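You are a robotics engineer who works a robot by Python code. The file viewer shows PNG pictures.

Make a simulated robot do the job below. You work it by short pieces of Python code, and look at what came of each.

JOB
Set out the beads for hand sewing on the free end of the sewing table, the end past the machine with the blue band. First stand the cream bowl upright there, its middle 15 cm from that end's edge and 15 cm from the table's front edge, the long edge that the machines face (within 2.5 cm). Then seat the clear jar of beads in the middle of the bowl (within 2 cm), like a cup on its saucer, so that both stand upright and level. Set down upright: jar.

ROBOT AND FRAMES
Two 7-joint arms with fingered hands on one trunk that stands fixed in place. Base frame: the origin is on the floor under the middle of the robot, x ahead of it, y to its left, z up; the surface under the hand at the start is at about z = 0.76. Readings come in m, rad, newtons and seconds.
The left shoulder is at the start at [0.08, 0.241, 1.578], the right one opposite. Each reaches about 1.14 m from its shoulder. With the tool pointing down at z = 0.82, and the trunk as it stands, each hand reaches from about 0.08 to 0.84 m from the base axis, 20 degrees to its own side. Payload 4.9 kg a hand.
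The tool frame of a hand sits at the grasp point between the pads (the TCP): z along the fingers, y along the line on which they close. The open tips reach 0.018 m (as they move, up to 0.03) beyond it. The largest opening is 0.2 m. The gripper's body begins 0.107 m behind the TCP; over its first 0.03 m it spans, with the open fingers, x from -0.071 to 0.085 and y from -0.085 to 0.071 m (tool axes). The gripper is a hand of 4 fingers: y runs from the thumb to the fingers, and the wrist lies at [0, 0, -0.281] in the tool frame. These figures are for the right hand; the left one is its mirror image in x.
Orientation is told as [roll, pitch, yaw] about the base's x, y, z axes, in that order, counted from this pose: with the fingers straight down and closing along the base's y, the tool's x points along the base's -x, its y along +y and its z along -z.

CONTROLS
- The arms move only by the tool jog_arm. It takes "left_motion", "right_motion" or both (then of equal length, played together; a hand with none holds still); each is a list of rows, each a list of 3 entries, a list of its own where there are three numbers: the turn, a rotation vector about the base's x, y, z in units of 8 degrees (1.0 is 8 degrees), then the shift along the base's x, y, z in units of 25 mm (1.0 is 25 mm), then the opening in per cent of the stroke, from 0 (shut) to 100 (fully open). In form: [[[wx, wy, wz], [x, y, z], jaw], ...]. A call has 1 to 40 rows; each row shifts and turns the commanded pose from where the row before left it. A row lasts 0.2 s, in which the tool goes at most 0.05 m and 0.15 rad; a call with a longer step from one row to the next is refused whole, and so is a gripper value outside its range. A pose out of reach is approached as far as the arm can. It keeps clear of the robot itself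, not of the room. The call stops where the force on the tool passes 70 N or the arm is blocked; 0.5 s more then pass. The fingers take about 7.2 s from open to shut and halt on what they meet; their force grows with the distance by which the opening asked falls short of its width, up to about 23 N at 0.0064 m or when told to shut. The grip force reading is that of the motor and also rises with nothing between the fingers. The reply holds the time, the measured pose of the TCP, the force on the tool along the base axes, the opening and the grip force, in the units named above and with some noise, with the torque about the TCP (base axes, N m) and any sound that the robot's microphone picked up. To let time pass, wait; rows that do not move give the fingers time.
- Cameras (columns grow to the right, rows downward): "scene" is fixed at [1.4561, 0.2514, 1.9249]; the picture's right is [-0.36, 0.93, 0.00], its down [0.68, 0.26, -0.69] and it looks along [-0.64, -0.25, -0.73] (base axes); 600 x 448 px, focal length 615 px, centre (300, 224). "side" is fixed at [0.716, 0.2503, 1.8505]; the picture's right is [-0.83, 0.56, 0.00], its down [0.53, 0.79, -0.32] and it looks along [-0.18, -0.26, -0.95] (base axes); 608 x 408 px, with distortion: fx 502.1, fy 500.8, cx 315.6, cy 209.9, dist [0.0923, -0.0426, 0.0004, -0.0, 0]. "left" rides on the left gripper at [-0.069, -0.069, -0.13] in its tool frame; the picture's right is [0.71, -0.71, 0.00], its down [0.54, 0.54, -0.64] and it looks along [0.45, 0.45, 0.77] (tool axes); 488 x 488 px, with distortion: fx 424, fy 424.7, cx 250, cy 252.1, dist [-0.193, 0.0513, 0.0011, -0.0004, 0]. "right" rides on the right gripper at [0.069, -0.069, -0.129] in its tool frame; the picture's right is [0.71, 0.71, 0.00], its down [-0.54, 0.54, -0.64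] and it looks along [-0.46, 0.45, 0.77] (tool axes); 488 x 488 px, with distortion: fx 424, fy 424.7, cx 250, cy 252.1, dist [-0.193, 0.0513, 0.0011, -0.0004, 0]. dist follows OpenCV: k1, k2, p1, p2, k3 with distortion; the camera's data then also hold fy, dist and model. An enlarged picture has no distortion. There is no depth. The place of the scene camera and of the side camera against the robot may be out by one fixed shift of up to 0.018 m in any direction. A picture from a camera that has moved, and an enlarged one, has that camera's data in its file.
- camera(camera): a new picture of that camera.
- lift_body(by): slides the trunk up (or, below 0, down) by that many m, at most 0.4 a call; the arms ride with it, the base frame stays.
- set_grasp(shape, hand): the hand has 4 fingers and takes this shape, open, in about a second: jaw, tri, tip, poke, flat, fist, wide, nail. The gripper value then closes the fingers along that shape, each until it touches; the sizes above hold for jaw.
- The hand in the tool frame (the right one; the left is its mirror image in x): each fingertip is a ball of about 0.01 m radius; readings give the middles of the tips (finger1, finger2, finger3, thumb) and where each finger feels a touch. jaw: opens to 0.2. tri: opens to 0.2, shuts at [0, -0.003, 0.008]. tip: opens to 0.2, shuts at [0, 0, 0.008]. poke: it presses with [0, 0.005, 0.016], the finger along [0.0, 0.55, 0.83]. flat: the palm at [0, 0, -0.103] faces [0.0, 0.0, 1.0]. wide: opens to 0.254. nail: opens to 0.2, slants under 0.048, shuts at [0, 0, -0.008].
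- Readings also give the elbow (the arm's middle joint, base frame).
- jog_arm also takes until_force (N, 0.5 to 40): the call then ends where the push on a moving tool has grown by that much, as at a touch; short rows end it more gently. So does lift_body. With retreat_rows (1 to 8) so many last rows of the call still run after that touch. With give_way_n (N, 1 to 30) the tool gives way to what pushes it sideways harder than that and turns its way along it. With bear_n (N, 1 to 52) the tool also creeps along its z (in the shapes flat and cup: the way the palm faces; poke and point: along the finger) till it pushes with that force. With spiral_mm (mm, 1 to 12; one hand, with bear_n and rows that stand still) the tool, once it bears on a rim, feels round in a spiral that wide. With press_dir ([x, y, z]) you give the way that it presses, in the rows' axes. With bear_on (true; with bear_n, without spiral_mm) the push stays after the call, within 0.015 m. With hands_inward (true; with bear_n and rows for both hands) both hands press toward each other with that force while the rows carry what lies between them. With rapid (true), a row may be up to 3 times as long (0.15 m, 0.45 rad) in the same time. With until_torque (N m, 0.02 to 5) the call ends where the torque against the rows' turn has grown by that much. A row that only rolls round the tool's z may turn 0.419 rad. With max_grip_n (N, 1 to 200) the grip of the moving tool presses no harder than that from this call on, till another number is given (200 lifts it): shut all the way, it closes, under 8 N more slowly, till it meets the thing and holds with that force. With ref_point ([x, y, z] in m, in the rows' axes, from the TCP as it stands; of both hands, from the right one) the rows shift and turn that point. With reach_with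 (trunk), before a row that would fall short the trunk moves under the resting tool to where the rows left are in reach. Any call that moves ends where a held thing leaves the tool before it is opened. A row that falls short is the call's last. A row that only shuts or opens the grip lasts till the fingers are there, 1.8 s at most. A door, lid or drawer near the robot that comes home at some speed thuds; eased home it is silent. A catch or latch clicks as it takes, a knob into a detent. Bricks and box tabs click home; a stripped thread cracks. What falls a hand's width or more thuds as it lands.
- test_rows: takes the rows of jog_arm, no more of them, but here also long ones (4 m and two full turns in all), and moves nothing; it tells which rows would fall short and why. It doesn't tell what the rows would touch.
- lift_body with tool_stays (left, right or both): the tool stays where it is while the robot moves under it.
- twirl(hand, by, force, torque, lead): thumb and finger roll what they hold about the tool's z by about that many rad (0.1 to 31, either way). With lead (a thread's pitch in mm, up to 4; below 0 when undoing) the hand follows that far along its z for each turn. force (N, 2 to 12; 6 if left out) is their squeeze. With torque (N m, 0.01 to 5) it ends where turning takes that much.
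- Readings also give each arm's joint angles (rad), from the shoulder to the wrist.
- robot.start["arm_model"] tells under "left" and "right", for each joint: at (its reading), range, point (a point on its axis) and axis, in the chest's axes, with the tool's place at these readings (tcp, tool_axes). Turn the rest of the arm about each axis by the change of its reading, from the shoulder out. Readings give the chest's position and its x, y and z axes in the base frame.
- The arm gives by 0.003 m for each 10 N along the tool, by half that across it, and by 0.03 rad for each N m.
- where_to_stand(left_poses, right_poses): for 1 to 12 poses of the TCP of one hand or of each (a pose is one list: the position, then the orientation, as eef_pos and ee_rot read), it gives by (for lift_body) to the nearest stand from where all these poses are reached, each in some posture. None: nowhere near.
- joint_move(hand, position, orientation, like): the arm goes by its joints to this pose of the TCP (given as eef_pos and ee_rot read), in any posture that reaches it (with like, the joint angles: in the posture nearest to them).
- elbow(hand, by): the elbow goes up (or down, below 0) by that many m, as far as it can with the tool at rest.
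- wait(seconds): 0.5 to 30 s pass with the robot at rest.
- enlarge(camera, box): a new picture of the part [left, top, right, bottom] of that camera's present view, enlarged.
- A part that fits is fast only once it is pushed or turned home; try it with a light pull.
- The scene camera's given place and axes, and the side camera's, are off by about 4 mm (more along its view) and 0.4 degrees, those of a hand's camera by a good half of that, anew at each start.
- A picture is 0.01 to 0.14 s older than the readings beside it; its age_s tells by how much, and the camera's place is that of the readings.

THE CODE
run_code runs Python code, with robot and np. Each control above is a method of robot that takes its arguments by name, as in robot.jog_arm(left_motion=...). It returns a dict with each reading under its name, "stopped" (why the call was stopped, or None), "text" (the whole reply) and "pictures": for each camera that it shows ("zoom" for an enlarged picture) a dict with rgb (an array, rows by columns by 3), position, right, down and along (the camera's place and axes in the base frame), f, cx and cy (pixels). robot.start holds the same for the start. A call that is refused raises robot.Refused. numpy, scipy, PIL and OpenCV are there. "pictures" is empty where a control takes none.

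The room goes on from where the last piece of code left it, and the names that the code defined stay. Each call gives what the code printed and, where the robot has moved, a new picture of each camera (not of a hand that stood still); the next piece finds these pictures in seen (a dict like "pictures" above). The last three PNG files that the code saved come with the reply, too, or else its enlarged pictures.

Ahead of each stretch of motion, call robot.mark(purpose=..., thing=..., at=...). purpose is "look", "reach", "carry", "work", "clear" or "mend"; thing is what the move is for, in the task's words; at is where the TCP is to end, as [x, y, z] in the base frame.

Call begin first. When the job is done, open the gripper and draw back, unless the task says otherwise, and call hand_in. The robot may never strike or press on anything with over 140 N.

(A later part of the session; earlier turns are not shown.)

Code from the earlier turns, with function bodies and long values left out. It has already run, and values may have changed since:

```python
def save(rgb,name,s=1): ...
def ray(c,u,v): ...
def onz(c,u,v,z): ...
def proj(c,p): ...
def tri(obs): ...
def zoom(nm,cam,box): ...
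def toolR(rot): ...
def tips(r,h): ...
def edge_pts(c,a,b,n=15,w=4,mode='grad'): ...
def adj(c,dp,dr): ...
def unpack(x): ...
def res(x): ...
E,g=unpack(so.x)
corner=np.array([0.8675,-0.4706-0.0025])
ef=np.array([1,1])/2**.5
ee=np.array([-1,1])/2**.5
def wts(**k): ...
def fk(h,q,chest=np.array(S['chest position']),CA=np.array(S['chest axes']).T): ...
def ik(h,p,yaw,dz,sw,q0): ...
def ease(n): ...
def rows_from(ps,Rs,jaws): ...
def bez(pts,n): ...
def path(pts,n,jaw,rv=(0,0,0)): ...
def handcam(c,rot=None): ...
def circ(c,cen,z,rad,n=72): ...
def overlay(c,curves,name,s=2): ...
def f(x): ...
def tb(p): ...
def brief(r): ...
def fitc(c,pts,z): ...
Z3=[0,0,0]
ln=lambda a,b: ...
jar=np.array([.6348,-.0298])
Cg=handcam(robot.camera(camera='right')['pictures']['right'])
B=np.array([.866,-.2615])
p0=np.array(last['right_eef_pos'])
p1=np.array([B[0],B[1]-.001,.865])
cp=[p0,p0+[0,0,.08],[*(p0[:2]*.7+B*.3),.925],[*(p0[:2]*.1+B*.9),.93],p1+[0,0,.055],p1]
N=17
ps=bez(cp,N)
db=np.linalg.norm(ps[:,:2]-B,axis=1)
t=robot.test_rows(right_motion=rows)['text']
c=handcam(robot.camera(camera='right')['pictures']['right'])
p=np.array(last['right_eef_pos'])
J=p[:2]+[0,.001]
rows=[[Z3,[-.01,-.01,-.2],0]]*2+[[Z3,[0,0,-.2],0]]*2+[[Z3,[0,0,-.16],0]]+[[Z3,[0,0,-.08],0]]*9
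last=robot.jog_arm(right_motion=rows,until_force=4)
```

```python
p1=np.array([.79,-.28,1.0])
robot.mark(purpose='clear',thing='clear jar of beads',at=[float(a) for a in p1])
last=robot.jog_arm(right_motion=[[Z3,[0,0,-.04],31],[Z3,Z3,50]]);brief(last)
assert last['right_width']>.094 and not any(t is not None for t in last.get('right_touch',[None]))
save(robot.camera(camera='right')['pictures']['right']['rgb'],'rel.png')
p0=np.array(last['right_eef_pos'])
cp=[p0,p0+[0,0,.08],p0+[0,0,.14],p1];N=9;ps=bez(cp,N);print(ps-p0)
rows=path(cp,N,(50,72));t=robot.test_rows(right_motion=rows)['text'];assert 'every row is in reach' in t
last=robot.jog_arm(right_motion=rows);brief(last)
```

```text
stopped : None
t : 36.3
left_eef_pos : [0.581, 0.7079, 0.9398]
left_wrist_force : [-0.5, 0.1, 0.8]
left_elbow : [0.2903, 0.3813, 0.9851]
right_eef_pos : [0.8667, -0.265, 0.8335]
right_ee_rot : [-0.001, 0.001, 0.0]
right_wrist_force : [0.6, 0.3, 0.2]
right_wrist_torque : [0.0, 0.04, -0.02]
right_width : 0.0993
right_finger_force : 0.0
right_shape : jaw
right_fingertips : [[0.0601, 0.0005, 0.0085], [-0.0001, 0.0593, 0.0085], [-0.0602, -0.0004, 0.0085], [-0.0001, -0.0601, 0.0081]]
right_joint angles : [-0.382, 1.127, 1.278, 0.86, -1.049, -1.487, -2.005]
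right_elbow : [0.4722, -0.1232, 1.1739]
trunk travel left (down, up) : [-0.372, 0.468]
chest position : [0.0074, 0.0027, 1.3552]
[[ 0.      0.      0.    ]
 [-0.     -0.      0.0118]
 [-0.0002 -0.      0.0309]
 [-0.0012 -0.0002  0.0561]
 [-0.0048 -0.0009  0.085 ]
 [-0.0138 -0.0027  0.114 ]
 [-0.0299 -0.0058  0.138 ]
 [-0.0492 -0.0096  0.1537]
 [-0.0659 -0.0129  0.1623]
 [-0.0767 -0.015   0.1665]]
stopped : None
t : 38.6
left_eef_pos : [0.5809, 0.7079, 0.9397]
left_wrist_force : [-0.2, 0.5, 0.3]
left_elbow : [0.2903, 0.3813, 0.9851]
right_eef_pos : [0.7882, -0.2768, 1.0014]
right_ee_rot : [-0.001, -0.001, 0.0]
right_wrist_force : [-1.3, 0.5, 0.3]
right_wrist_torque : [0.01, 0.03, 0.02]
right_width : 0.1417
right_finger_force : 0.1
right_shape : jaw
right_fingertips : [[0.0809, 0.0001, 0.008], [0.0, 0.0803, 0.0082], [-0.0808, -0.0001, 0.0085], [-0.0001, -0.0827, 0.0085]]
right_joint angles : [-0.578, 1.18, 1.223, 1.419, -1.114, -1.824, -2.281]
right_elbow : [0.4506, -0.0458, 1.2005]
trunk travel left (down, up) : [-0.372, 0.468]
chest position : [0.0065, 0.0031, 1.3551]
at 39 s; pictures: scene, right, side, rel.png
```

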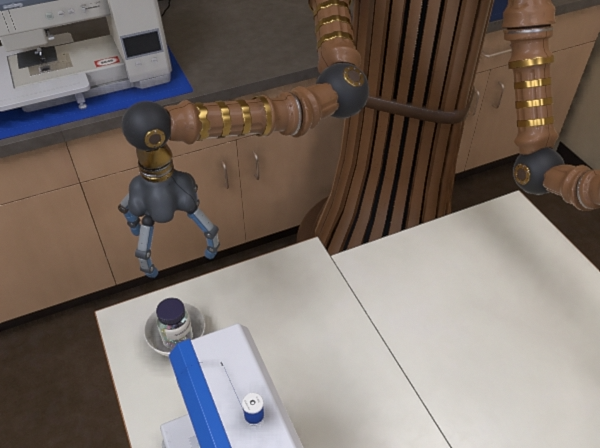

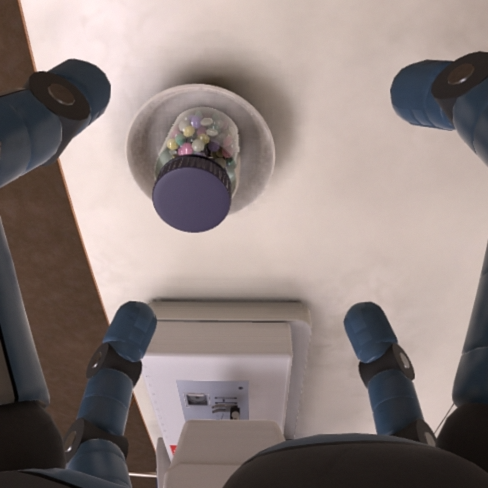

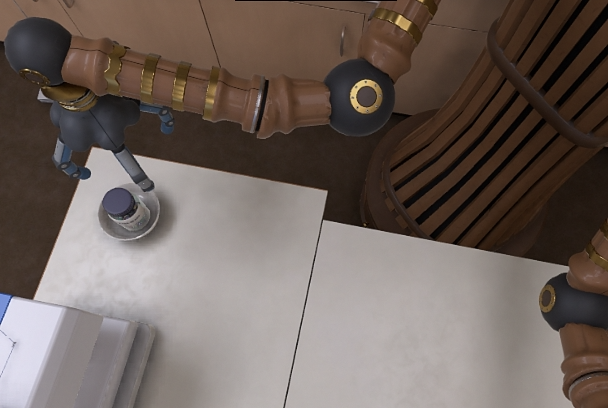

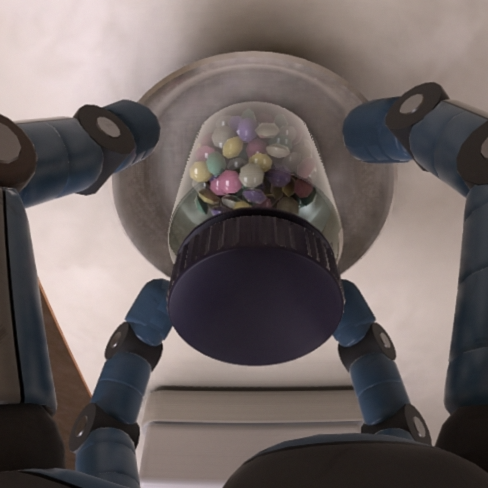

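```python
for nm,cam,box in [('f1','scene',[85,270,235,382]),('f2','side',[50,135,220,250]),('f3','right',[110,65,290,245])]:
    z=adj(zoom(nm,cam,box),*E[cam])
    overlay(z,[(circ(z,B,.806,.0648),'red'),(circ(z,B,.873,.0285),'yellow'),(circ(z,B,.770,.033),'blue'),(proj(z,ln(corner,corner+.3*ef)),'yellow'),(proj(z,ln(corner,corner+.3*ee)),'yellow')],nm+'.png')
print('model middle from end edge, front edge:',tb(np.r_[B,0])[:2])
```

```text
model middle from end edge, front edge: [0.1486 0.1507]
at 39 s; pictures: f1.png, f2.png, f3.png
```

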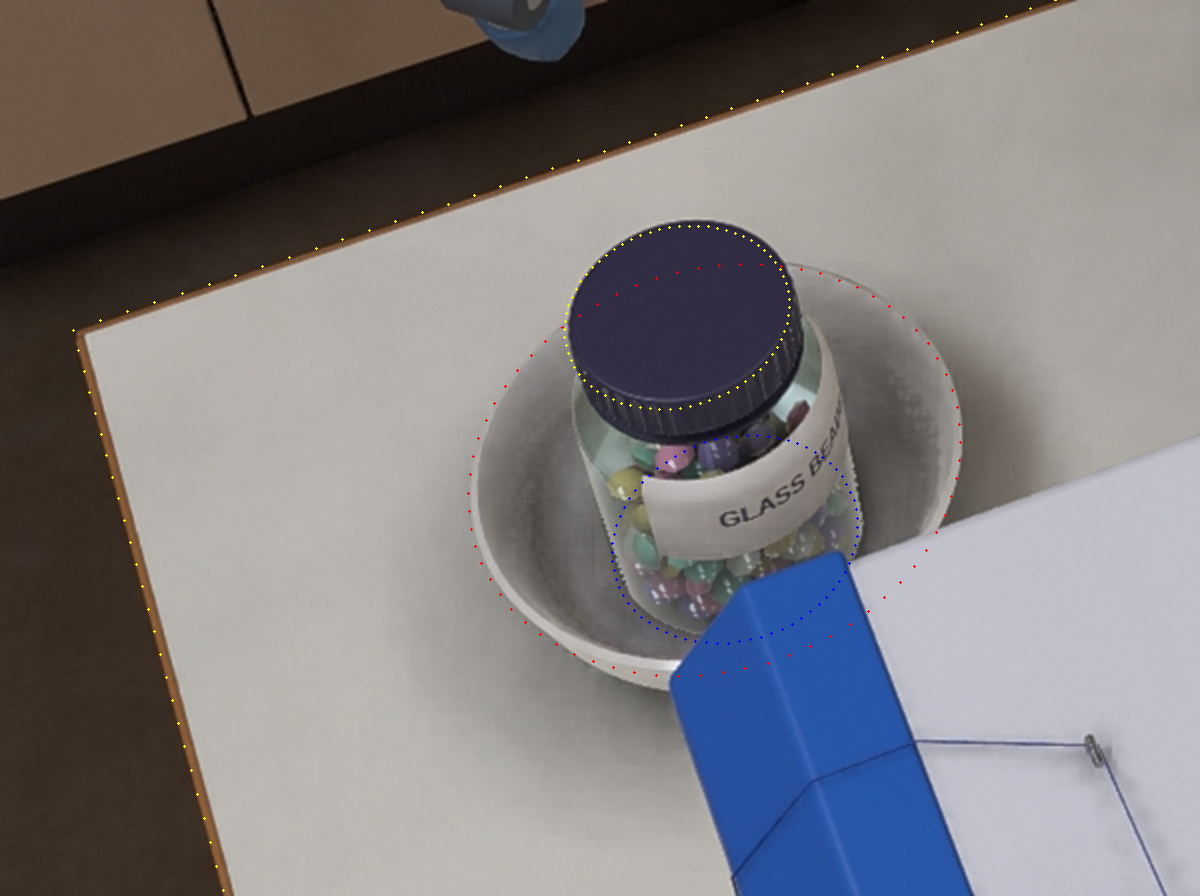

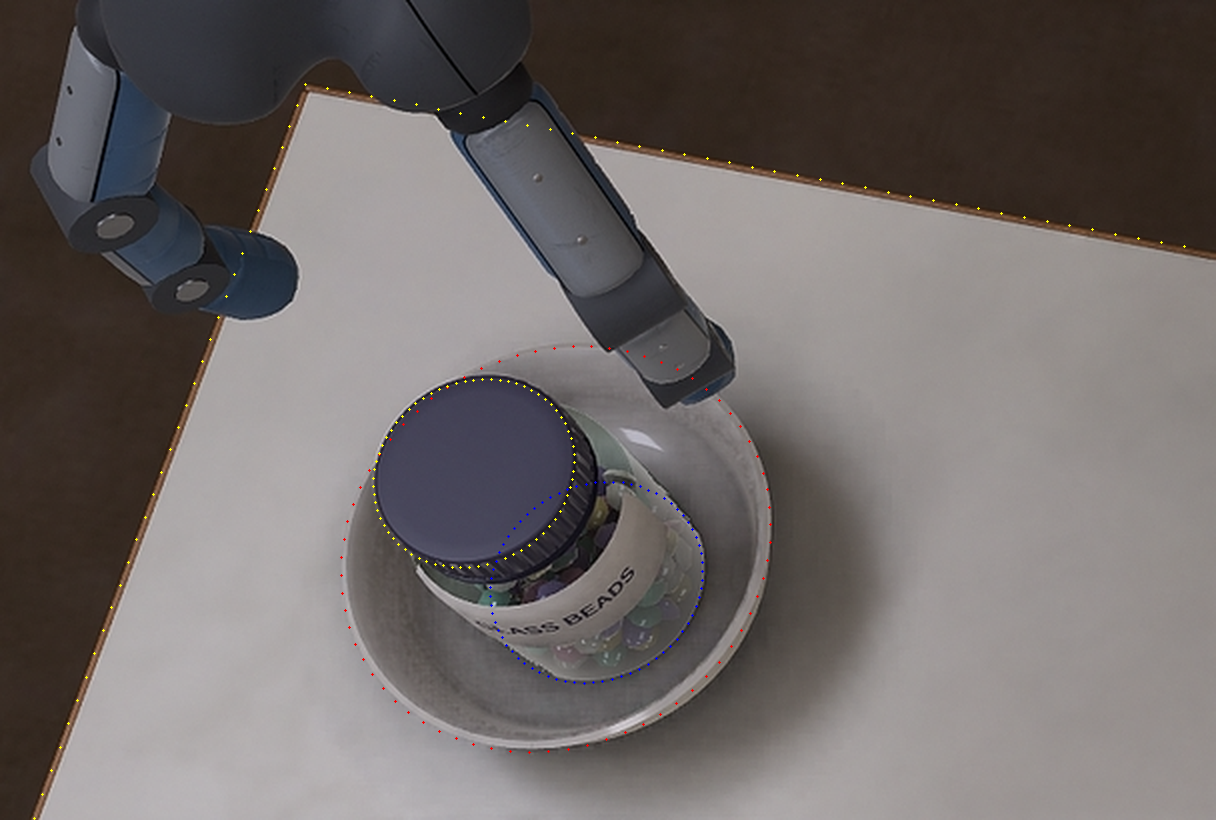

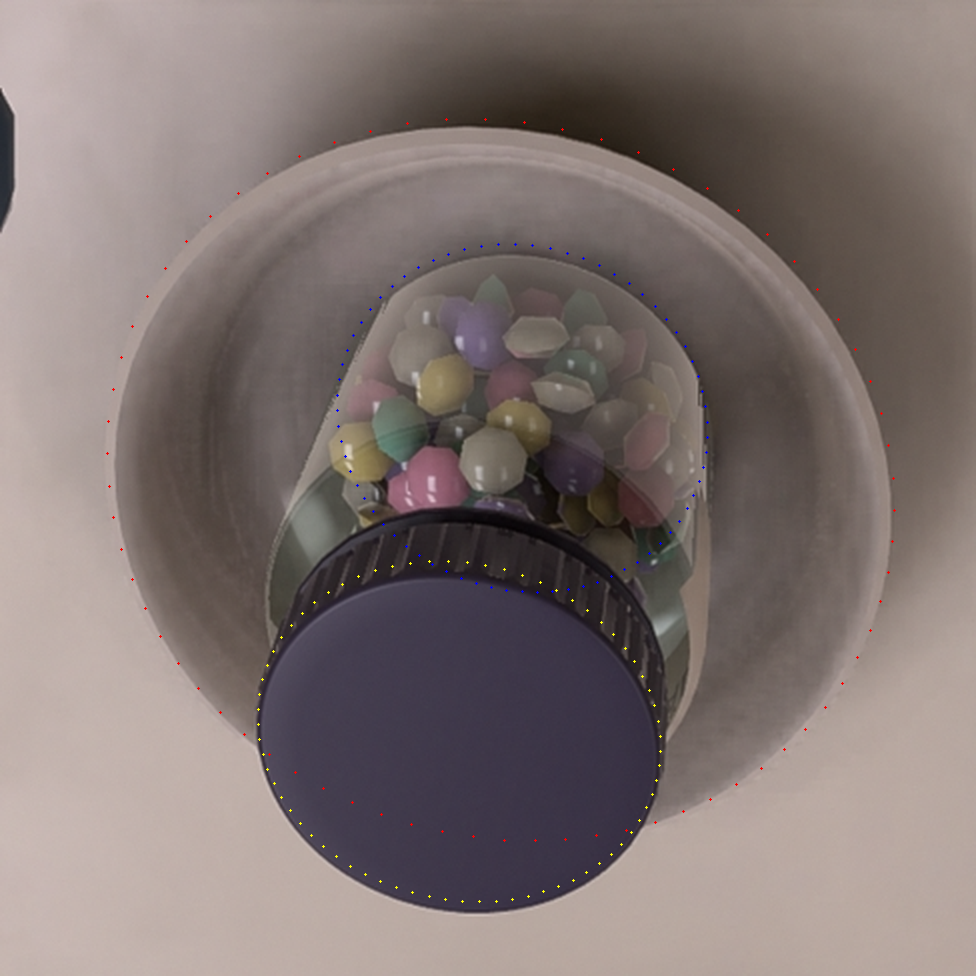

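Request:
hand_in()

```text
Handed in.
```

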